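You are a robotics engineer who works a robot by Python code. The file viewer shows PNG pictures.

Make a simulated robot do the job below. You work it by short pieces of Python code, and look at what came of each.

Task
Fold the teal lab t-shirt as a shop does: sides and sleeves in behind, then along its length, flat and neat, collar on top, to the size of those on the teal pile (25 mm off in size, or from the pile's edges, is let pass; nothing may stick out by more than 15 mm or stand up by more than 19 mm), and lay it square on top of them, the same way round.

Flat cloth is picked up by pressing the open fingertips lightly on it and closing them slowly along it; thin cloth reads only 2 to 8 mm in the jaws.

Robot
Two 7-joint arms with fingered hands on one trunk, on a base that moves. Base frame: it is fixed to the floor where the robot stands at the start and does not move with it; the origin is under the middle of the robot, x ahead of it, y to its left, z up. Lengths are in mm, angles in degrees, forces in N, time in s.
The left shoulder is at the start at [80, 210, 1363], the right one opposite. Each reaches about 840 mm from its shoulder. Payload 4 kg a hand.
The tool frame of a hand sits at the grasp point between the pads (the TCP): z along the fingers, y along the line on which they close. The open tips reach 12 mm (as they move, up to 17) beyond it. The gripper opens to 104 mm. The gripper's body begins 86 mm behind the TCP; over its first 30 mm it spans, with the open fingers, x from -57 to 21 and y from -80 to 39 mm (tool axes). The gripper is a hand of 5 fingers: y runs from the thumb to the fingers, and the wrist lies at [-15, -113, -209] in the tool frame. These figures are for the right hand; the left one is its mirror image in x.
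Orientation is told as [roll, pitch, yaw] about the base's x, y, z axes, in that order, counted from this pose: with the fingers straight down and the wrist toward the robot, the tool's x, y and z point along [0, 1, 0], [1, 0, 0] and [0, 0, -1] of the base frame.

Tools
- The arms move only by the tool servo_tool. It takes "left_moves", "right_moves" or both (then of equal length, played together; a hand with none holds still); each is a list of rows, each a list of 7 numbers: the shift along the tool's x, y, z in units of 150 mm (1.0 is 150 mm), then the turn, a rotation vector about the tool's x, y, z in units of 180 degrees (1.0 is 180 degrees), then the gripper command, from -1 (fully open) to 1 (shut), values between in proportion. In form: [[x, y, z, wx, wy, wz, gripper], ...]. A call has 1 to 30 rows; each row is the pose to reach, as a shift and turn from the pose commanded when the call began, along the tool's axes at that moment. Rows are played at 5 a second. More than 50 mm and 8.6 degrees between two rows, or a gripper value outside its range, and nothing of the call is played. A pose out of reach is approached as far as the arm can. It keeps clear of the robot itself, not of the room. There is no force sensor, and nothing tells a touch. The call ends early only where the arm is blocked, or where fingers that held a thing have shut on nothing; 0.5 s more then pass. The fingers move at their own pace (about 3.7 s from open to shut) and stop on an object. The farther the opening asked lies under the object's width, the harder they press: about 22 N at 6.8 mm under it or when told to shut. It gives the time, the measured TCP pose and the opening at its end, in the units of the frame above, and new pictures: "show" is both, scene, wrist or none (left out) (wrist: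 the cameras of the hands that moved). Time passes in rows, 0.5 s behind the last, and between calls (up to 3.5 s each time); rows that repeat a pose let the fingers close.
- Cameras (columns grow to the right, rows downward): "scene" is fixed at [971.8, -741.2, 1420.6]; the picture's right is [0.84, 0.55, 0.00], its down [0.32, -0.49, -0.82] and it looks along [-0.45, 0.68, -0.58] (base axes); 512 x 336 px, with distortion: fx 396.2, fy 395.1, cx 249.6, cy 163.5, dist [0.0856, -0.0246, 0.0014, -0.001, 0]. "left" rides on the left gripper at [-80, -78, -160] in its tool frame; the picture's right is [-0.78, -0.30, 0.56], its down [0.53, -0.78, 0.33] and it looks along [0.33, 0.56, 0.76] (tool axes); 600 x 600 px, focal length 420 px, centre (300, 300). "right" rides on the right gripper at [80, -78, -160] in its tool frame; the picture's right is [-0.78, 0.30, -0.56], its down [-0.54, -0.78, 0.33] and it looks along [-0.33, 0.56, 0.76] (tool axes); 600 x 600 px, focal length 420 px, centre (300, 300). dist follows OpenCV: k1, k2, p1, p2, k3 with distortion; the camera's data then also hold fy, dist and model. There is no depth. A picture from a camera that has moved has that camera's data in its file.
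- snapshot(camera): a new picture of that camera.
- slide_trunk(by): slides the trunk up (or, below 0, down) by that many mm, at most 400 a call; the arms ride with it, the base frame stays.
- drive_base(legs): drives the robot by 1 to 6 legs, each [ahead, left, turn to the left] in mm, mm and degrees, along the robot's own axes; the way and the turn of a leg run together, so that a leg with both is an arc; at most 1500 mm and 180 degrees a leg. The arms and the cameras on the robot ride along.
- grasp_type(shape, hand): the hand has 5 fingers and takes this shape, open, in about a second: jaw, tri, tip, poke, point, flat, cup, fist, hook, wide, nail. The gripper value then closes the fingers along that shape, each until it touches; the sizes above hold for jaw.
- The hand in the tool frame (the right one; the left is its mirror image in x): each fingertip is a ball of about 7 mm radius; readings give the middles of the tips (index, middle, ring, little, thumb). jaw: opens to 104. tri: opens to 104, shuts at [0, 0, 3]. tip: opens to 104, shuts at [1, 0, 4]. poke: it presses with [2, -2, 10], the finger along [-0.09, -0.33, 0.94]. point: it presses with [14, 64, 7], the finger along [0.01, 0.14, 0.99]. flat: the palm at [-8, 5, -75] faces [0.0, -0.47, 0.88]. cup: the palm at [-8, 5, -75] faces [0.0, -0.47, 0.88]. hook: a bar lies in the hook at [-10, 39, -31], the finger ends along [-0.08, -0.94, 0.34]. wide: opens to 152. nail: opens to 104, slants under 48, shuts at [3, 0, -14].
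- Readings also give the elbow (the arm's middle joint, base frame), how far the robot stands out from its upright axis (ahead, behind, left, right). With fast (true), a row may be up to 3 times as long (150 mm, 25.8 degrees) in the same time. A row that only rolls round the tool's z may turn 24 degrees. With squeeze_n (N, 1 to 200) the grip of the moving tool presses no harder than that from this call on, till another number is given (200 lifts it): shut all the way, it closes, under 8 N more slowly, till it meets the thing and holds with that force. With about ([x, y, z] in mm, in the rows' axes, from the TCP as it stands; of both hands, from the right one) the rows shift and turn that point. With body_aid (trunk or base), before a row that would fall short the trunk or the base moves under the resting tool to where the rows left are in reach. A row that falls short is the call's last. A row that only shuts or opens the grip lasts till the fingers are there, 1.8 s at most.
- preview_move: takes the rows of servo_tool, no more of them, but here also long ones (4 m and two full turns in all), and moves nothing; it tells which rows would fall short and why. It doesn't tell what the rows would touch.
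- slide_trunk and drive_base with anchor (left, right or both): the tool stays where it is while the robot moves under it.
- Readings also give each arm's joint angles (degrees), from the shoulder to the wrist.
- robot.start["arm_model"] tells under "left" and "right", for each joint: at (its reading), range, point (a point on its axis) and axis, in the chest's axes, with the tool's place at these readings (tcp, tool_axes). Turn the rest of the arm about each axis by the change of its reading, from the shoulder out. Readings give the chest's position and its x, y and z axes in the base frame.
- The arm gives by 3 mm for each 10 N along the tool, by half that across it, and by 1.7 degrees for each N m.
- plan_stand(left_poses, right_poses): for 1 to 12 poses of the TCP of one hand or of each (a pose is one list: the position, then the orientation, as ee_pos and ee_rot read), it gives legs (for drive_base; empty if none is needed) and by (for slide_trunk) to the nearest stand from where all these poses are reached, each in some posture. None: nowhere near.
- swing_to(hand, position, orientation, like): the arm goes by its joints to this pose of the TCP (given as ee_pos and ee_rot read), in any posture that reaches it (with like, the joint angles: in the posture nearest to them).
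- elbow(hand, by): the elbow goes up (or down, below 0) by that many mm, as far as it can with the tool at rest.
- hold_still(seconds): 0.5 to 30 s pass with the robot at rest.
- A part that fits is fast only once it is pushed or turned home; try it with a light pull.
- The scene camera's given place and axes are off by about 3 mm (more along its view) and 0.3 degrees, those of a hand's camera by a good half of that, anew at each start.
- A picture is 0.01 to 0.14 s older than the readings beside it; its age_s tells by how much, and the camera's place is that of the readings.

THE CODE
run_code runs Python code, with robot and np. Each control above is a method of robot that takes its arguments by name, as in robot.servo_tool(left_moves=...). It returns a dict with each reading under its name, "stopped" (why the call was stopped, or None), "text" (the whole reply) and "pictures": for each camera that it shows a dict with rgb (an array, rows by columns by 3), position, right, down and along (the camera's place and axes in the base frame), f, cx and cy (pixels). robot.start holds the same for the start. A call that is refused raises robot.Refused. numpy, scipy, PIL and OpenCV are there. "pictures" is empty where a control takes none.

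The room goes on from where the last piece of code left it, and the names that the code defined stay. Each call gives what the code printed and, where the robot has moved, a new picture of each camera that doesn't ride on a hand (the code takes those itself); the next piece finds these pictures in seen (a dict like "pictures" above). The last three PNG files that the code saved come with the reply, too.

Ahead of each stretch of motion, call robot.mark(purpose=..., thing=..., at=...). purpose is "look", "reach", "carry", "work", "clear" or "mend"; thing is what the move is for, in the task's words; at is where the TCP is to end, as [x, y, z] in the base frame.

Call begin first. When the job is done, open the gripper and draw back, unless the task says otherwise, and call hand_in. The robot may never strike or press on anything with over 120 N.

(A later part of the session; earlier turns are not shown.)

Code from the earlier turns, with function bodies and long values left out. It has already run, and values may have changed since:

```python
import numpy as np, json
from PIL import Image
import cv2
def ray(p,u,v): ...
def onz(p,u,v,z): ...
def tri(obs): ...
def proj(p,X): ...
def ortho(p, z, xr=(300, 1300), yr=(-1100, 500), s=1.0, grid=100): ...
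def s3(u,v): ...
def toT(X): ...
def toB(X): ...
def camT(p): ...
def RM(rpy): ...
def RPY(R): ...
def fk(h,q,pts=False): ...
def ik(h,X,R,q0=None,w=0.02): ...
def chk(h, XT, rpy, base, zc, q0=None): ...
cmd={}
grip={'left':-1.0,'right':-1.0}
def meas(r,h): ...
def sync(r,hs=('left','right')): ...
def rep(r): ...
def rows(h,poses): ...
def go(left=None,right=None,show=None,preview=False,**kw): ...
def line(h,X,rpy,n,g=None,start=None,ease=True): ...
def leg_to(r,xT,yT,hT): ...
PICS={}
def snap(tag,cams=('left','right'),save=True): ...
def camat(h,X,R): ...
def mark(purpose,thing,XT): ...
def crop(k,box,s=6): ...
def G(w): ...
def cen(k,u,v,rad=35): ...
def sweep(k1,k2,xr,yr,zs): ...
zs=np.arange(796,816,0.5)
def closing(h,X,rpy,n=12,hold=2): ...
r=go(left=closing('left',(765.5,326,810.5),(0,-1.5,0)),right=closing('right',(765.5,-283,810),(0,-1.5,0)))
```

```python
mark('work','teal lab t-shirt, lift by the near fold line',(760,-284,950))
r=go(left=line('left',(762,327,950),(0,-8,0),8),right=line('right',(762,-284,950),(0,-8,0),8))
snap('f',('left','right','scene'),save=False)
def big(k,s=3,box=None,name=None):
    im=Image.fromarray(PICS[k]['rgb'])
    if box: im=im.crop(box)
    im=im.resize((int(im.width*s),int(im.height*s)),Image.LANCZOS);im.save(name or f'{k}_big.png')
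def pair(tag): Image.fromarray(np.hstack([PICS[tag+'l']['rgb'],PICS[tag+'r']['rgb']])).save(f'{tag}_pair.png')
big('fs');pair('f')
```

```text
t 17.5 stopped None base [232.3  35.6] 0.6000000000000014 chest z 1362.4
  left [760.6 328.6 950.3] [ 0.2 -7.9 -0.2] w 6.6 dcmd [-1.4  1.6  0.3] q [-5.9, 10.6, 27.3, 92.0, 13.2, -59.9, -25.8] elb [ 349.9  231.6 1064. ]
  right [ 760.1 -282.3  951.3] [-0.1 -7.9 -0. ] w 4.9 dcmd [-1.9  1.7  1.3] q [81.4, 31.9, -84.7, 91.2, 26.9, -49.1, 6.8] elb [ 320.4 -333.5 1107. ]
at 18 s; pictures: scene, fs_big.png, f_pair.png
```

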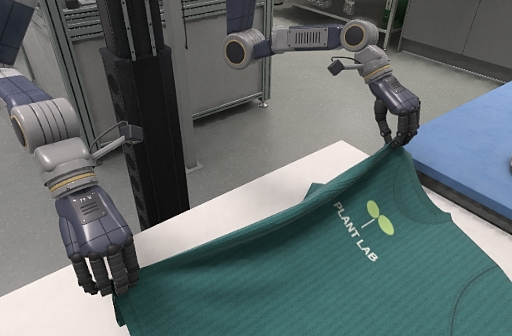

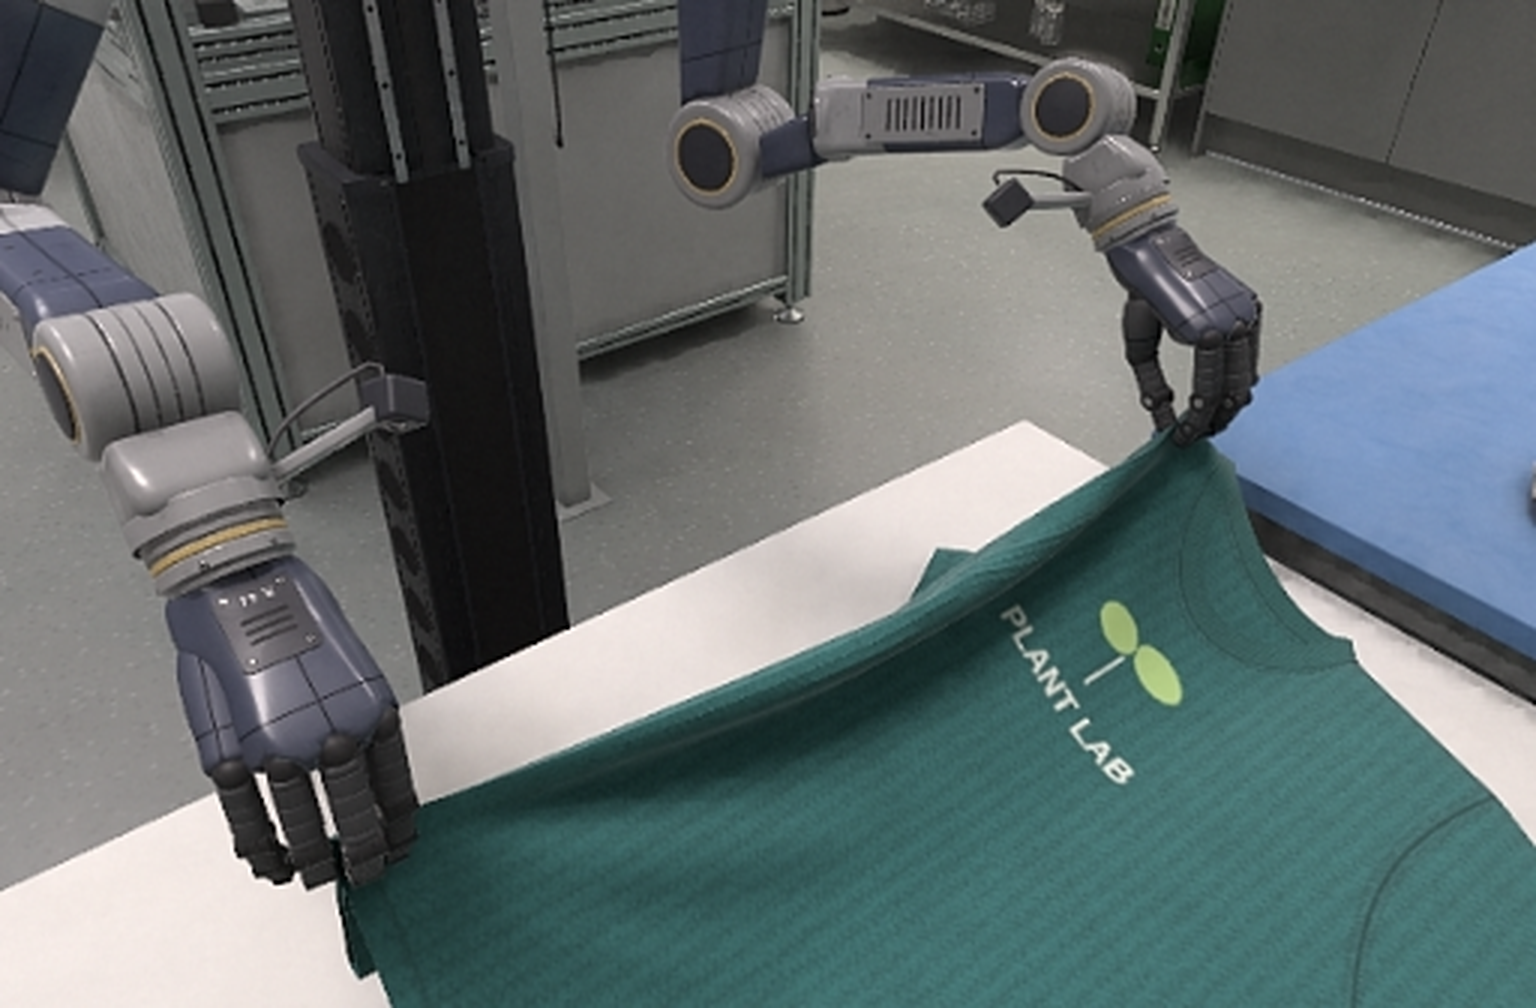

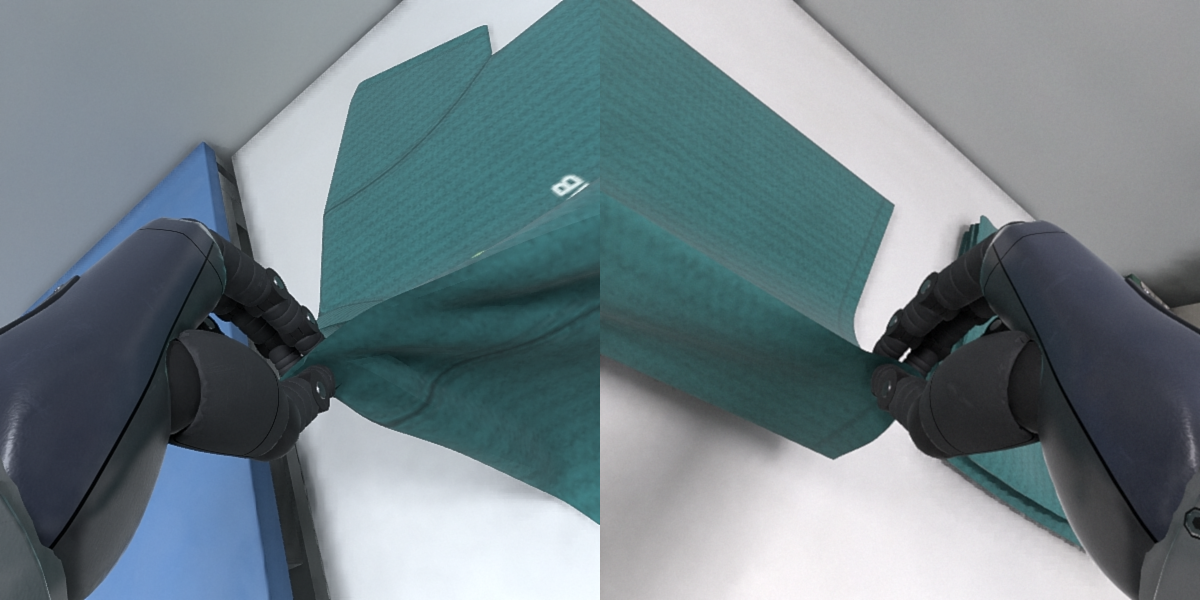

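```python
def both(pl,pr,rpy,n,**kw): return dict(left=line('left',pl,rpy,n,**kw),right=line('right',pr,rpy,n,**kw))
m=both((680,338,1325),(680,-295,1325),(0,-35,0),14);go(preview=True,**m)
mark('work','teal lab t-shirt, lift by the near fold line',(745,-292,1110))
r=go(**both((745,335,1110),(745,-292,1110),(0,-18,0),9))
snap('g',('left','right','scene'),save=False);big('gs');pair('g')
```

```text
every row is in reach
left fingertips at the last pose, as now bent (base frame): [[764.0, 78.0, 1330.0], [767.0, 92.0, 1329.0], [768.0, 111.0, 1329.0], [767.0, 126.0, 1340.0], [751.0, 87.0, 1324.0]]
right fingertips at the last pose, as now bent (base frame): [[550.0, -507.0, 1330.0], [543.0, -522.0, 1329.0], [531.0, -536.0, 1329.0], [522.0, -547.0, 1340.0], [536.0, -506.0, 1325.0]]
t 22.3 stopped None base [232.3  35.6] 0.6000000000000014 chest z 1362.8
  left [ 744.   336.  1110.6] [  0.  -18.2   0.1] w 6.4 dcmd [-1.   1.   0.6] q [-4.5, 17.0, 30.8, 114.6, 15.6, -79.4, -25.2] elb [ 383.8  229.1 1071. ]
  right [ 743.7 -289.8 1110.7] [  0.1 -18.1  -0. ] w 4.8 dcmd [-1.3  2.2  0.7] q [85.6, 40.1, -76.5, 113.2, 34.5, -61.7, 10.7] elb [ 312.1 -366.3 1130. ]
at 23 s; pictures: scene, gs_big.png, g_pair.png
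```

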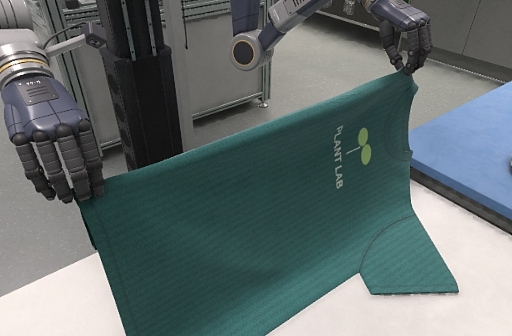

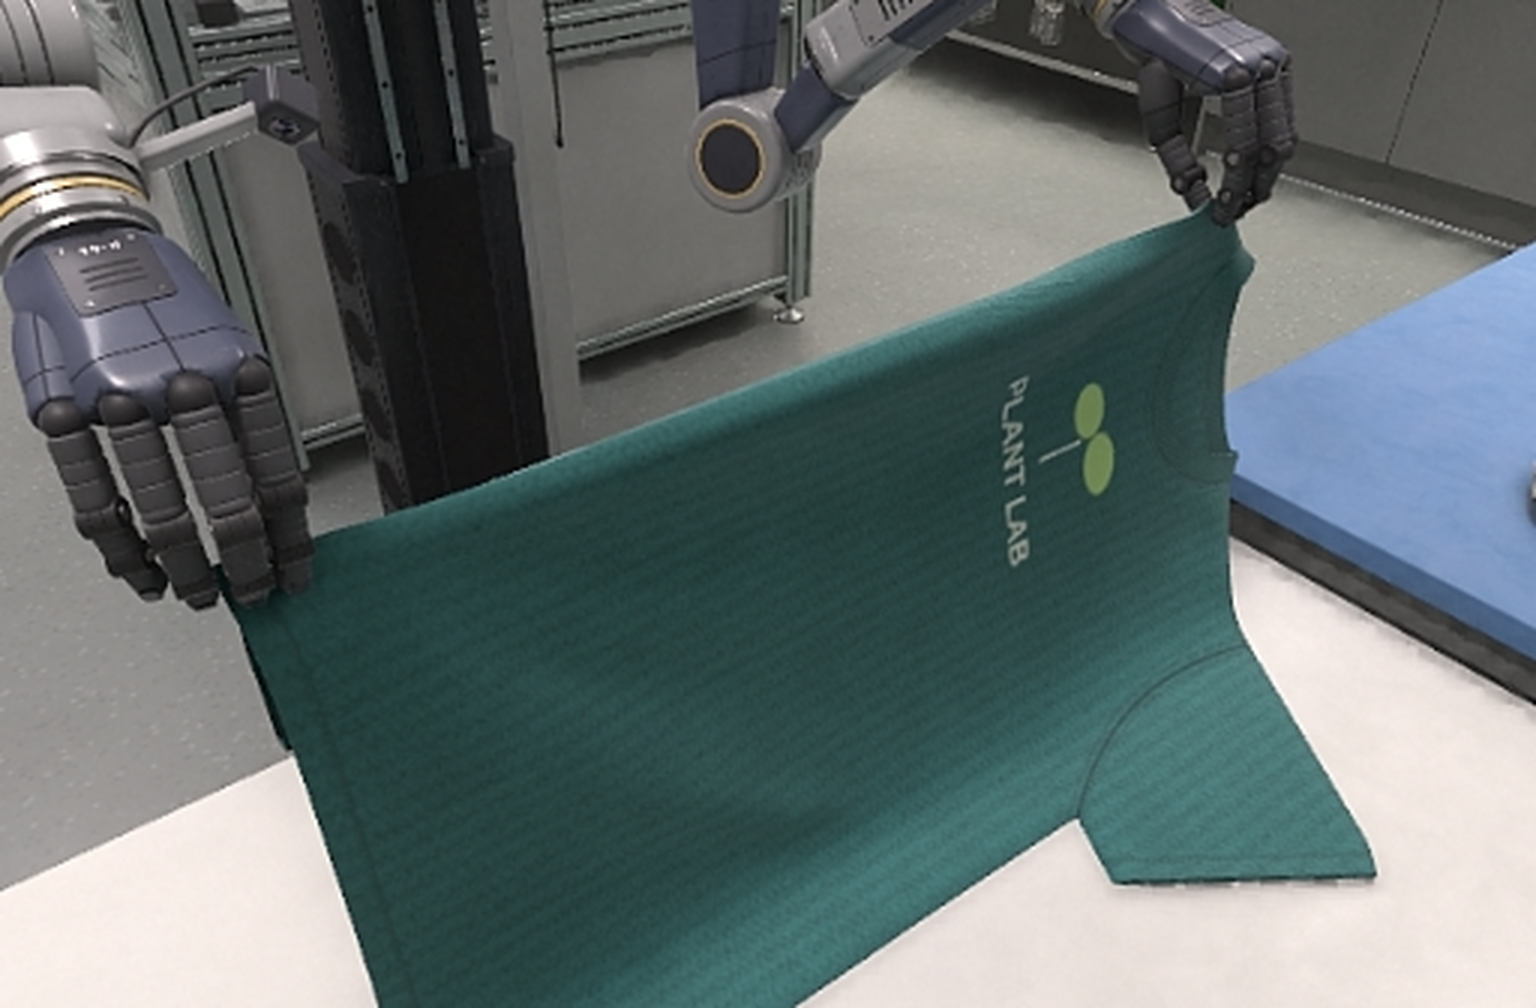

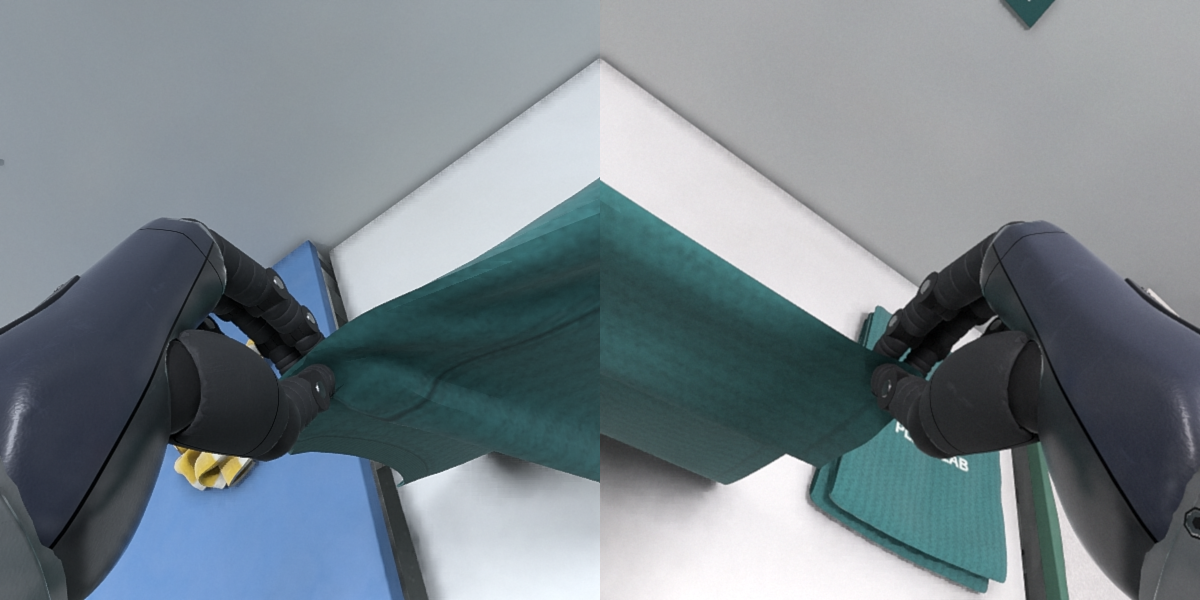

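```python
mark('work','teal lab t-shirt, lift until it hangs free',(675,-293,1325))
r=go(**both((675,336,1325),(675,-293,1325),(0,-35,0),12))
snap('h',('left','right','scene'),save=False);big('hs');pair('h')
```

```text
t 25.6 stopped None base [232.3  35.6] 0.6000000000000014 chest z 1362.9
  left [ 673.5  337.5 1325.9] [ -0.  -35.    0.1] w 6.4 dcmd [-1.5  1.5  0.9] q [11.9, 47.5, 24.6, 134.8, 22.8, -115.4, -17.5] elb [ 519.4  280.6 1147. ]
  right [ 673.  -290.2 1325.7] [  0.  -34.6   0.1] w 4.3 dcmd [-2.   2.8  0.7] q [89.0, 61.4, -47.9, 132.4, 60.1, -74.0, 22.4] elb [ 306.7 -433.2 1207. ]
at 26 s; pictures: scene, hs_big.png, h_pair.png
```

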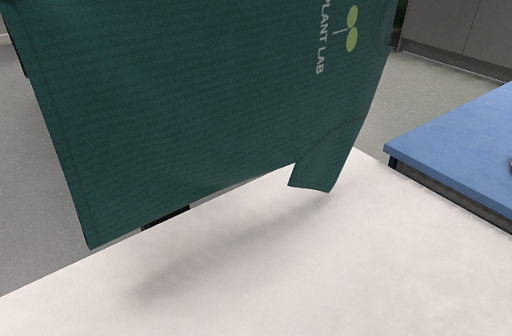

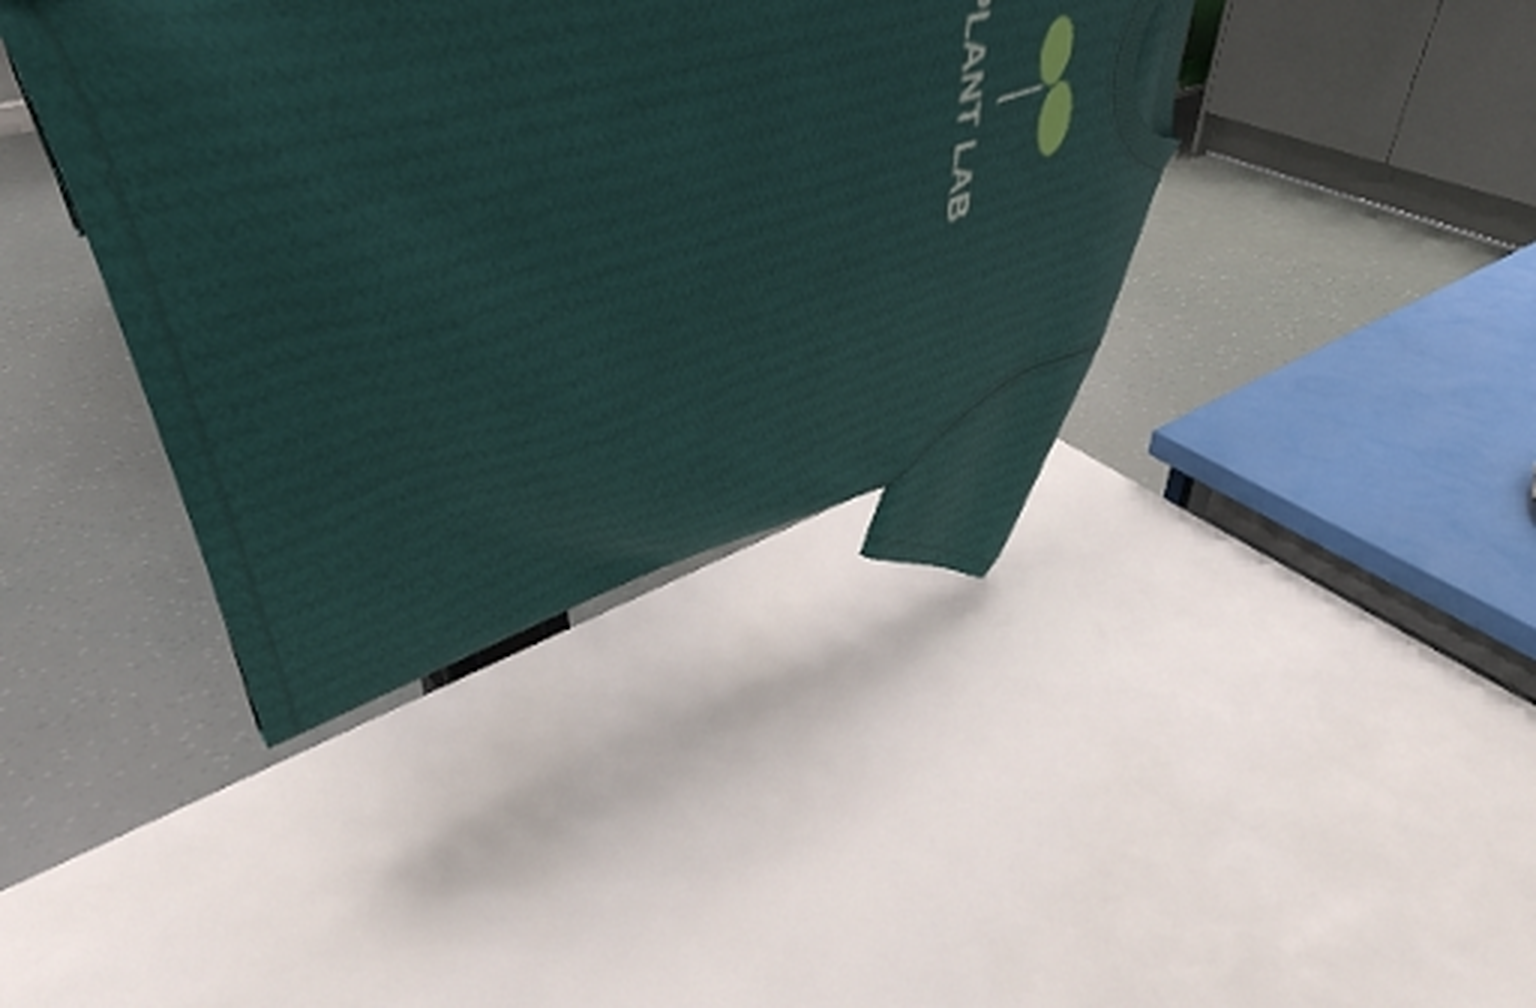

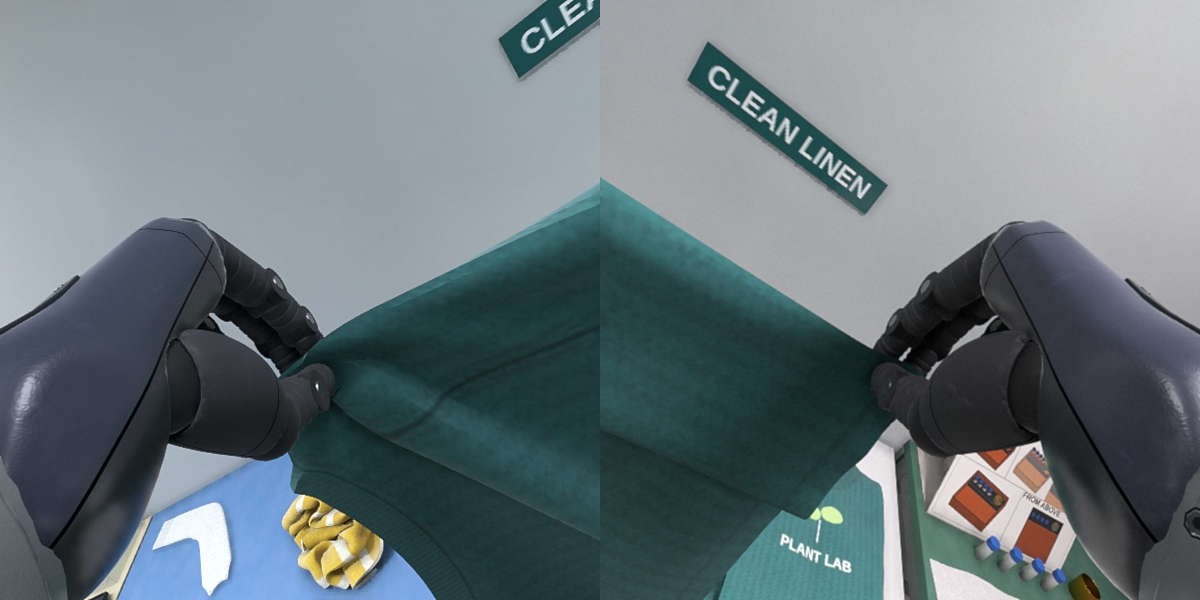

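```python
def onax(p,u,v,ax,val):
    o,d=ray(p,u,v);return o+d*(val-o[ax])/d[ax]
def sp(u,v): return ((u+.5)/3-.5,(v+.5)/3-.5)
Sx=PICS['hs']
for nm,uv,y in[('tip',(984,577),220),('low',(861,554),88),('pit',(884,487),104),('hem',(269,746),-307),('seam',(1100,347),332),('leaf2',(1054,118),229),('leaf1',(1057,49),221),('flap1 hem',(80,236),-307)]:
    print(nm,'by y',onax(Sx,*sp(*uv),1,y),'by x=685',onax(Sx,*sp(*uv),0,685))
import shutil;print(shutil.which('gcc'),shutil.which('cc'),shutil.which('g++'))
try:
    import numba;print('numba')
except Exception as e: print(e)
import os;print(os.cpu_count())
```

```text
tip by y [695.5 220.  820.8] by x=685 [685.  233.1 807.4]
low by y [692.9  88.  904.9] by x=685 [685.   95.5 896.3]
pit by y [694.  104.  956.1] by x=685 [685.  112.9 947.2]
hem by y [ 704.2 -307.   982.5] by x=685 [ 685.  -304.6  964.3]
seam by y [682.  332.  983.4] by x=685 [685.  327.7 986.2]
leaf2 by y [ 688.6  229.  1179.4] by x=685 [ 685.   233.4 1177.6]
leaf1 by y [ 689.2  221.  1221.6] by x=685 [ 685.   226.2 1219.9]
flap1 hem by y [ 667.4 -307.  1231.8] by x=685 [ 685.  -309.  1238.5]
None None None
No module named 'numba'
2
at 26 s; pictures: none, as the robot has not moved
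```

```python
qL=[-5,14.6,28.6,68.5,10.9,-48,-30];qR=[68.5,32,-83.7,68,28,-38,7.7]
for X1 in(650,710):
  for base in[(370,-300,50),(370,-200,40),(370,-100,30),(370,-350,65),(350,-100,10)]:
    for zc in(1363,1250):
        a=chk('left',(X1+22,42,815),(0,0,90),base,zc,qL);b=chk('right',(X1+255,42,815),(0,0,90),base,zc,qR)
        print(X1,base,zc,'L %.0f'%a[1],a[0].round(),a[2].round(),'R %.0f'%b[1],b[0].round(),b[2].round())
```

```text
650 (370, -300, 50) 1363 L 0 [-49.  24.   7.  51. -41. -74.  94.] [ 364. -106. 1082.] R 0 [ 25.  44. -58.  31.  75. -38. -59.] [ 768. -304. 1140.]
650 (370, -300, 50) 1250 L 0 [-51.  24.   9.  73. -40. -91.  80.] [ 364. -110.  969.] R 0 [ 38.  50. -70.  57.  66. -50. -34.] [ 804. -347. 1052.]
650 (370, -200, 40) 1363 L 0 [-56.  18.   5.  59. -38. -87. 107.] [ 366.  -11. 1072.] R 0 [ 30.  40. -65.  42.  74. -42. -61.] [ 750. -297. 1128.]
650 (370, -200, 40) 1250 L 0 [ -55.   19.    3.   79.  -38. -104.   95.] [370. -10. 960.] R 0 [ 42.  47. -74.  65.  68. -53. -40.] [ 778. -336. 1041.]
650 (370, -100, 30) 1363 L 0 [-64.  20.   5.  57. -34. -96. 122.] [ 399.   74. 1074.] R 0 [ 34.  38. -67.  46.  75. -48. -68.] [ 718. -272. 1122.]
650 (370, -100, 30) 1250 L 0 [ -73.   21.   17.   78.  -42. -112.  107.] [392.  57. 963.] R 0 [ 44.  45. -75.  69.  70. -58. -48.] [ 739. -312. 1035.]
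650 (370, -350, 65) 1363 L 0 [-50.  40.   1.  28. -41. -63.  92.] [ 382. -146. 1120.] R 0 [ 43.  42. -62.  36.  72. -38. -54.] [ 778. -313. 1134.]
650 (370, -350, 65) 1250 L 0 [-54.  36.   7.  55. -40. -81.  75.] [ 371. -160.  997.] R 0 [ 56.  48. -72.  61.  64. -50. -32.] [ 811. -351. 1045.]
650 (350, -100, 10) 1363 L 0 [ -50.   10.    5.   69.  -31. -100.  125.] [ 413.  100. 1064.] R 11 [-14.  54. -37.   5.  80. -48. -91.] [ 681. -208. 1174.]
650 (350, -100, 10) 1250 L 0 [ 76. -43. -84.  89. -80. -87.  93.] [ 357.  -84. 1033.] R 0 [  2.  55. -58.  37.  78. -57. -63.] [ 702. -274. 1070.]
710 (370, -300, 50) 1363 L 0 [-46.  39.   2.  29. -41. -70. 100.] [ 432.  -95. 1118.] R 7 [ 15.  54. -37.   5.  80. -41. -81.] [ 776. -250. 1173.]
710 (370, -300, 50) 1250 L 0 [-50.  36.   8.  55. -42. -87.  84.] [ 420. -108.  997.] R 0 [ 32.  54. -59.  40.  73. -52. -50.] [ 810. -316. 1067.]
710 (370, -200, 40) 1363 L 0 [-54.  31.   6.  41. -40. -81. 108.] [ 429.  -23. 1097.] R 0 [ 18.  48. -46.  17.  80. -46. -80.] [ 768. -241. 1155.]
710 (370, -200, 40) 1250 L 0 [-56.  30.   9.  64. -41. -99.  94.] [422. -29. 982.] R 0 [ 34.  51. -63.  49.  74. -55. -53.] [ 792. -304. 1056.]
710 (370, -100, 30) 1363 L 0 [-60.  31.   8.  41. -37. -90. 120.] [ 452.   50. 1097.] R 0 [ 20.  46. -50.  23.  81. -51. -84.] [ 749. -220. 1147.]
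710 (370, -100, 30) 1250 L 0 [ -63.   30.   10.   64.  -40. -108.  107.] [444.  46. 982.] R 0 [ 35.  50. -64.  52.  76. -60. -60.] [ 763. -278. 1051.]
710 (370, -350, 65) 1363 L 19 [-51.  54. -12.   5. -32. -56. 101.] [ 434. -130. 1171.] R 0 [ 31.  51. -40.  10.  79. -42. -78.] [ 786. -254. 1165.]
710 (370, -350, 65) 1250 L 0 [-52.  51.   2.  31. -38. -76.  84.] [ 426. -142. 1045.] R 0 [ 50.  52. -61.  45.  71. -52. -46.] [ 819. -323. 1059.]
710 (350, -100, 10) 1363 L 0 [-49.  20.  13.  57. -37. -95. 120.] [ 454.   64. 1075.] R 50 [-12.  56. -37.   5.  80. -47. -91.] [ 689. -213. 1182.]
710 (350, -100, 10) 1250 L 0 [ -52.   21.   16.   78.  -41. -112.  107.] [452.  57. 963.] R 7 [-11.  66. -39.   5.  77. -58. -83.] [ 716. -206. 1114.]
at 26 s; pictures: none, as the robot has not moved
```

```python
from scipy.interpolate import PchipInterpolator
def path(h,wps,n,g=None):
    # wps: list of (X,rpy); smooth path through them from the commanded pose, eased
    Xs=np.array([cmd[h][0]]+[np.array(w[0],float) for w in wps]);As=np.array([RPY(cmd[h][1])]+[np.array(w[1],float) for w in wps])
    d=np.r_[0,np.cumsum(np.linalg.norm(np.diff(Xs,axis=0),axis=1)+1e-3+1.0*np.linalg.norm(np.diff(As,axis=0),axis=1))];d/=d[-1]
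    fx=PchipInterpolator(d,Xs);fa=PchipInterpolator(d,As);g0=grip[h];g=g0 if g is None else g;out=[]
    for i in range(1,n+1):
        t=i/n;s=0.6*t+0.4*(3*t*t-2*t**3);out.append((fx(s),RM(fa(s)),g0+(g-g0)*t))
    return out
def bothp(wps,yl,yr,n):
    return dict(left=path('left',[((x,yl,z),(0,p,0)) for x,z,p in wps],n),right=path('right',[((x,yr,z),(0,p,0)) for x,z,p in wps],n))
mark('work','teal lab t-shirt, lay the far side and sleeve under',(909,-293,1128))
r=go(**bothp([(698,1304,-33),(742,1272,-29),(858,1168,-17),(909,1128,-12)],336,-293,18))
snap('i',('left','right','scene'),save=False);big('is');pair('i')
```

```text
t 30.1 stopped None base [232.3  35.6] 0.6000000000000014 chest z 1362.9
  left [ 908.1  336.7 1128.4] [  0.  -12.    0.1] w 6.3 dcmd [-0.9  0.7  0.4] q [4.6, 46.8, 14.7, 75.0, 4.4, -73.7, -19.1] elb [ 518.4  256.8 1143. ]
  right [ 908.2 -291.3 1128.3] [ -0.  -12.1  -0.1] w 4.2 dcmd [-0.8  1.7  0.3] q [50.1, 63.8, -63.8, 74.1, 44.1, -57.1, 15.8] elb [ 473.8 -389.4 1223. ]
at 30 s; pictures: scene, is_big.png, i_pair.png
```

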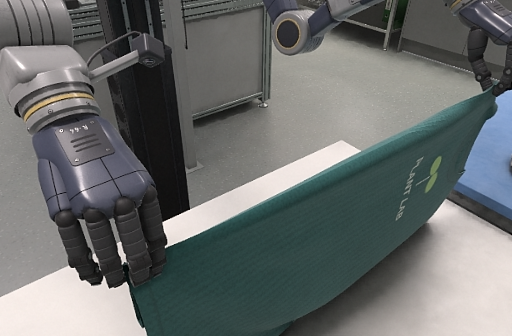

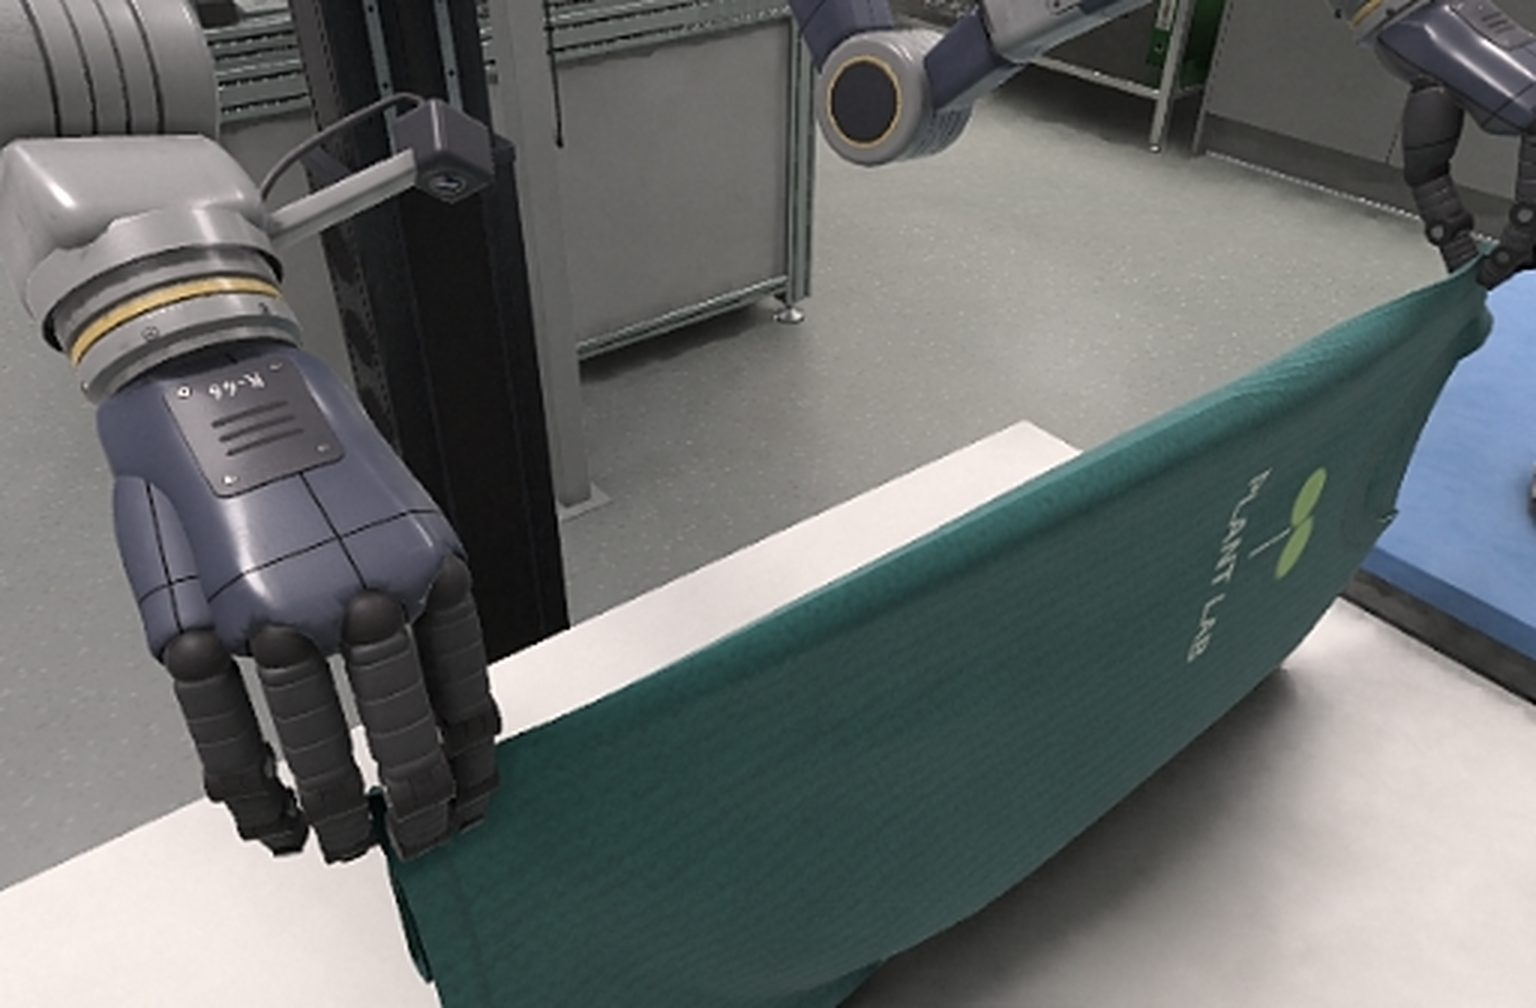

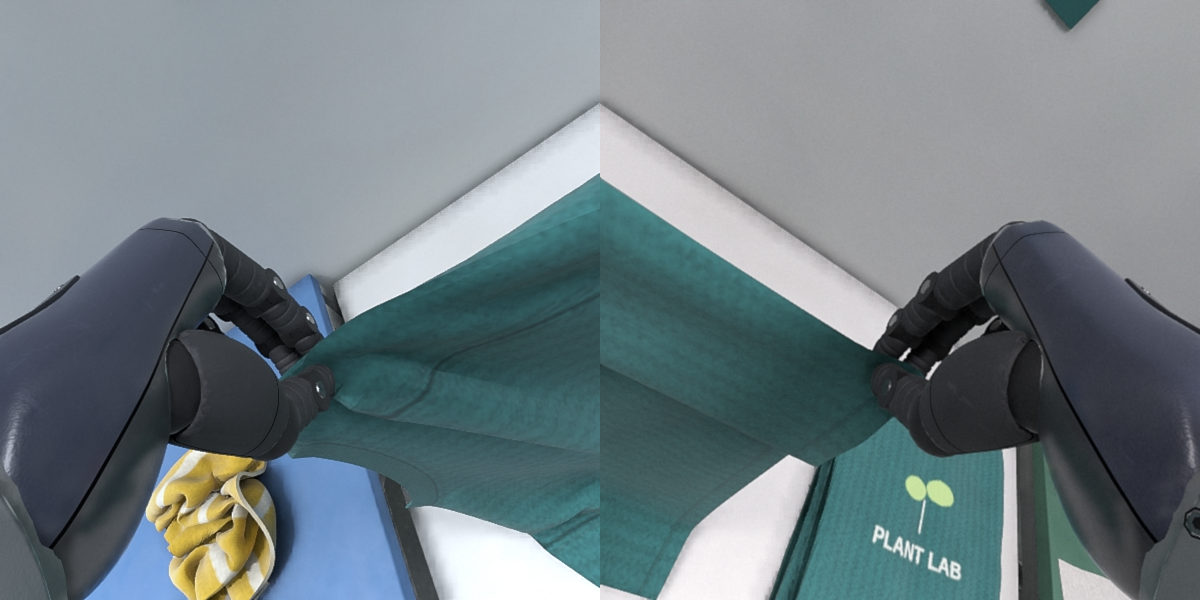

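```python
Image.fromarray(np.hstack([ortho(PICS['il'],803,xr=(700,1050),yr=(150,450),s=2.2,grid=50),ortho(PICS['ir'],803,xr=(700,1050),yr=(-400,-100),s=2.2,grid=50)])).save('o1.png')
big('ir',3,(0,350,300,600));big('il',3,(300,350,600,600))
```

```text
at 30 s; pictures: o1.png, ir_big.png, il_big.png
```

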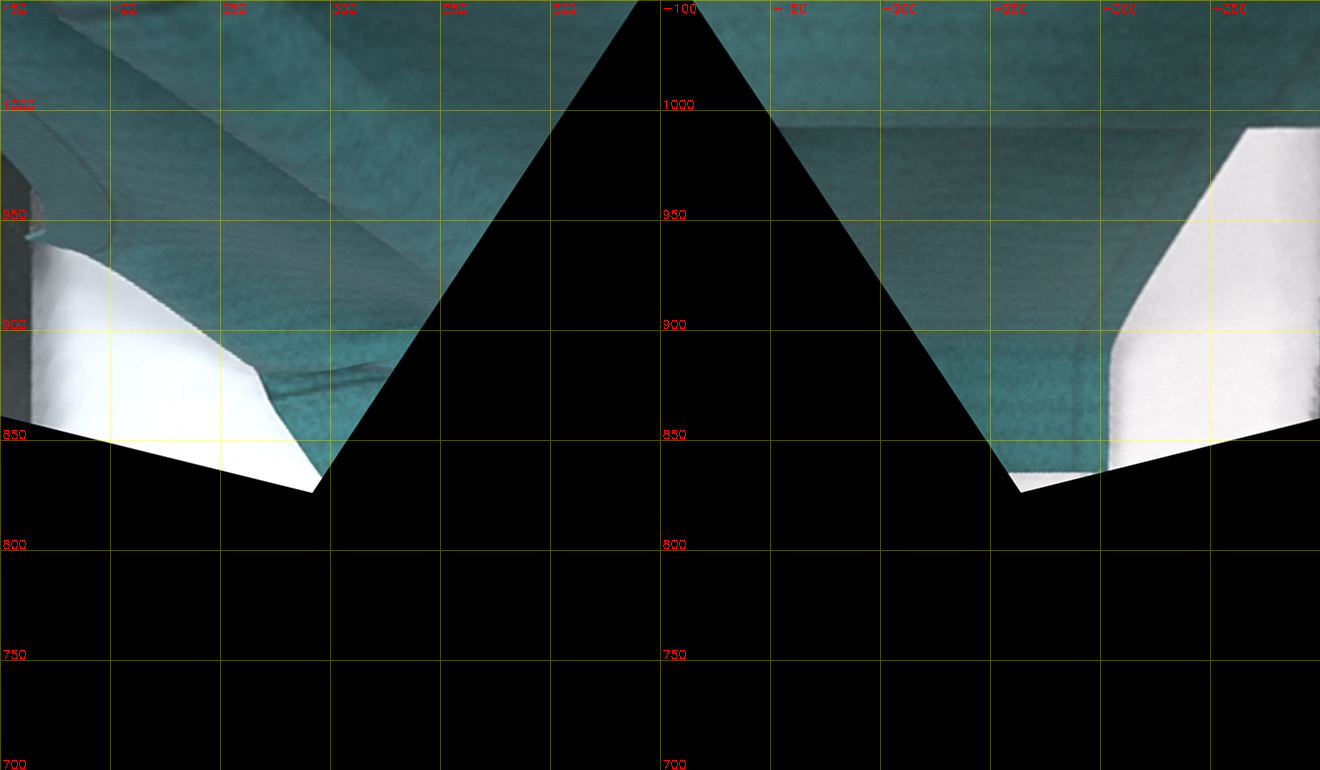

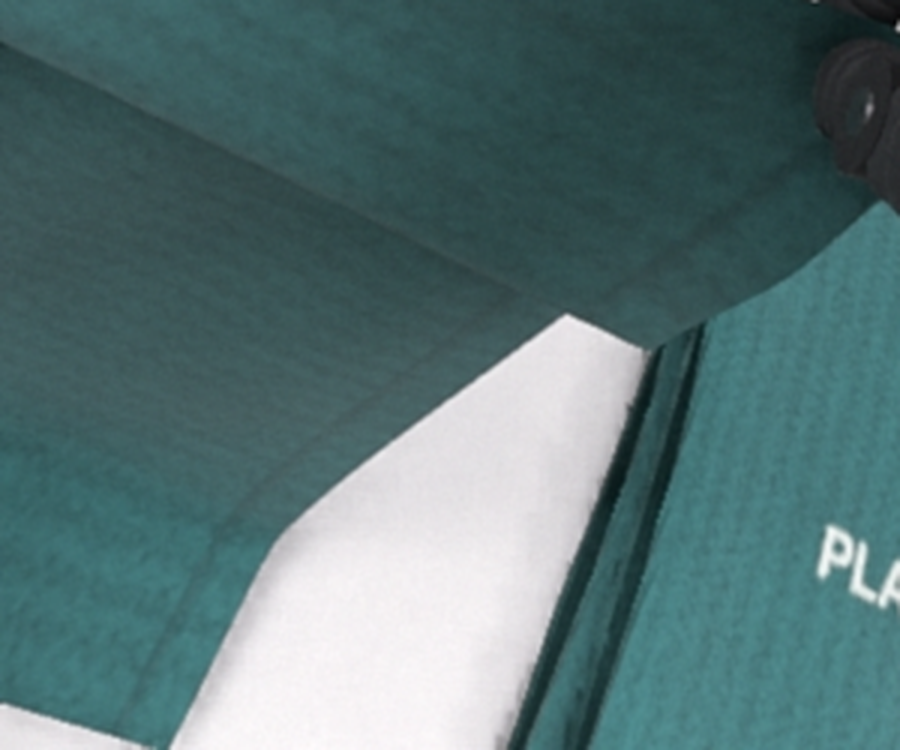

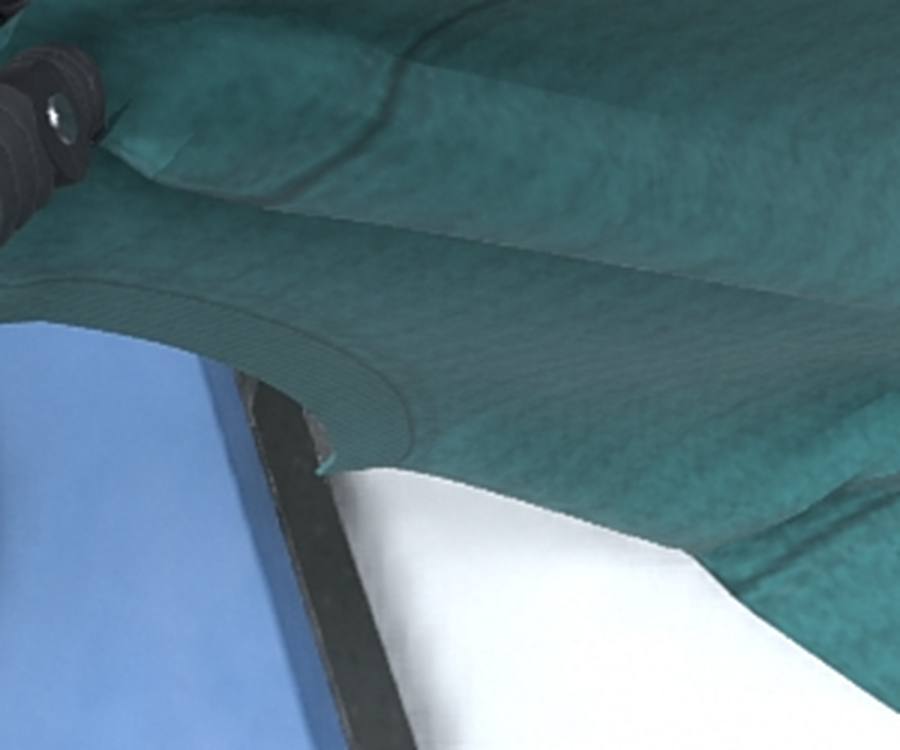

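```python
def bothp2(wps,n):
    return dict(left=path('left',[((x,yl,z),(0,p,0)) for x,z,p,yl,yr in wps],n),right=path('right',[((x,yr,z),(0,p,0)) for x,z,p,yl,yr in wps],n))
m1=bothp2([(957,1074,-12,336,-293)],5)
save=dict(cmd);cmd['left']=m1['left'][-1][:2];cmd['right']=m1['right'][-1][:2]
m2=bothp2([(942,1067,-13,336,-293),(908,1038,-16,336,-293),(800,935,-27,335,-292),(712,852,-36,332,-289)],21)
cmd.update(save)
m={h:m1[h]+m2[h] for h in m1}
ex={h:m[h]+line(h,(677,y,816),(0,-40,0),3,start=m[h][-1]) for h,y in(('left',330),('right',-287))}
go(preview=True,**ex)
mark('work','teal lab t-shirt, lay the front over both sides',(712,-289,852))
r=go(**m)
snap('j',('left','right','scene'),save=False);big('js');pair('j')
```

```text
every row is in reach
left fingertips at the last pose, as now bent (base frame): [[759.0, 72.0, 822.0], [762.0, 85.0, 821.0], [762.0, 105.0, 820.0], [761.0, 120.0, 831.0], [746.0, 80.0, 815.0]]
right fingertips at the last pose, as now bent (base frame): [[551.0, -499.0, 821.0], [543.0, -515.0, 820.0], [531.0, -527.0, 820.0], [520.0, -538.0, 830.0], [536.0, -498.0, 816.0]]
t 37.6 stopped None base [232.3  35.6] 0.6000000000000014 chest z 1363.2
  left [710.8 332.9 852.4] [  0.1 -36.    0.1] w 6.3 dcmd [-1.2  0.9  0.4] q [10.8, -9.8, 14.0, 73.0, 109.0, -25.9, -116.2] elb [ 245.3  226.6 1071. ]
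  right [ 710.4 -287.7  853.8] [ -0.1 -36.1   0.2] w 4.1 dcmd [-1.6  1.3  1.8] q [103.4, 37.4, -131.7, 72.1, 62.0, 24.1, -21.3] elb [ 257.5 -359.6 1133. ]
at 38 s; pictures: scene, js_big.png, j_pair.png
```

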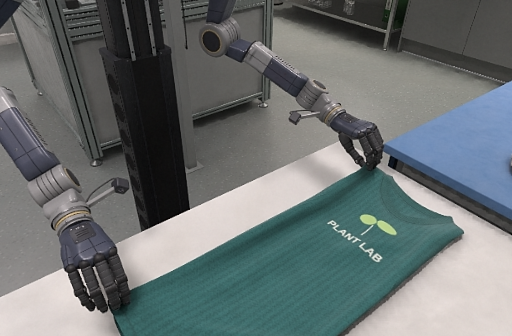

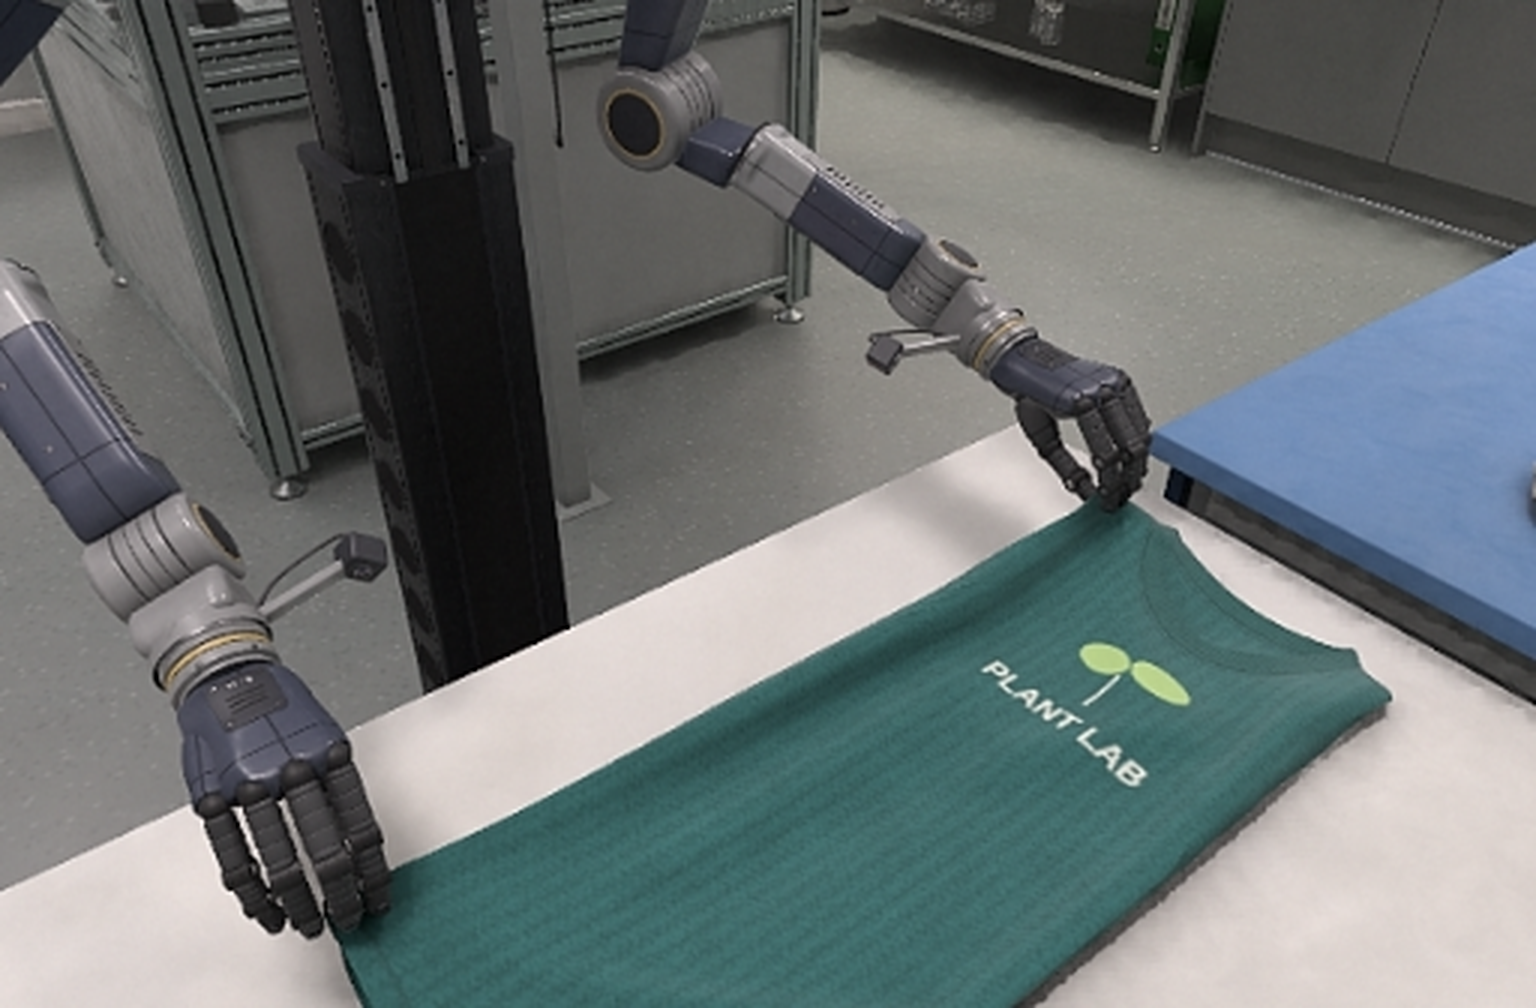

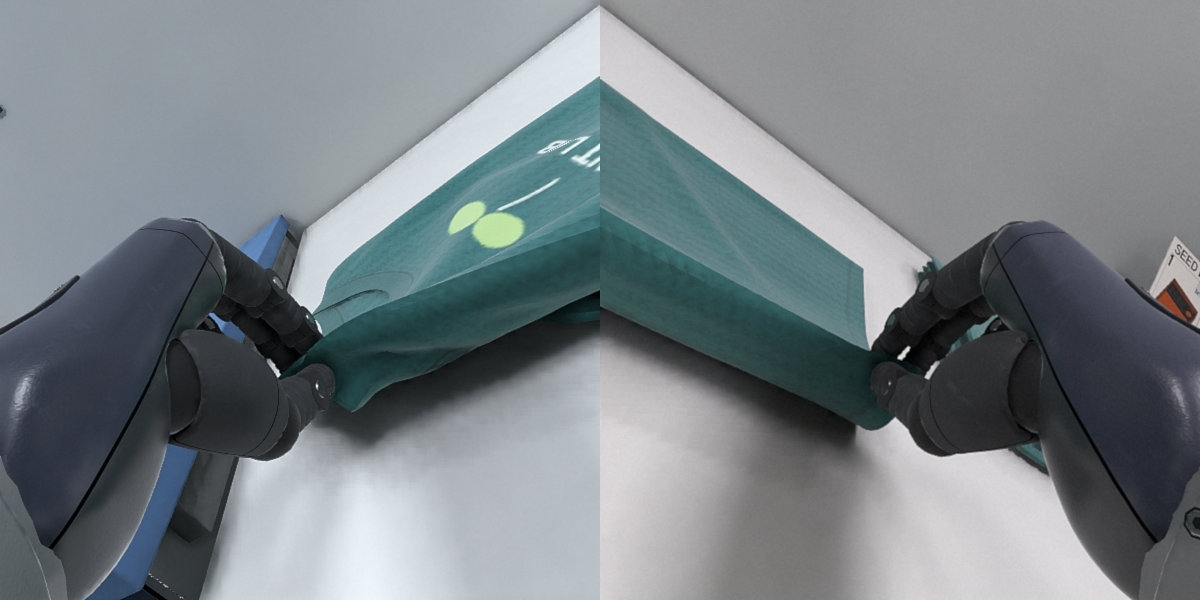

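```python
Image.fromarray(ortho(PICS['js'],812,xr=(550,1050),yr=(-400,450),s=1.7,grid=50)).save('o1.png')
Image.fromarray(np.hstack([ortho(PICS['jl'],815,xr=(650,1050),yr=(50,450),s=1.8,grid=50),ortho(PICS['jr'],815,xr=(650,1050),yr=(-400,0),s=1.8,grid=50)])).save('o2.png')
big('jl',3,(280,60,600,460))
```

```text
at 38 s; pictures: o1.png, o2.png, jl_big.png
```

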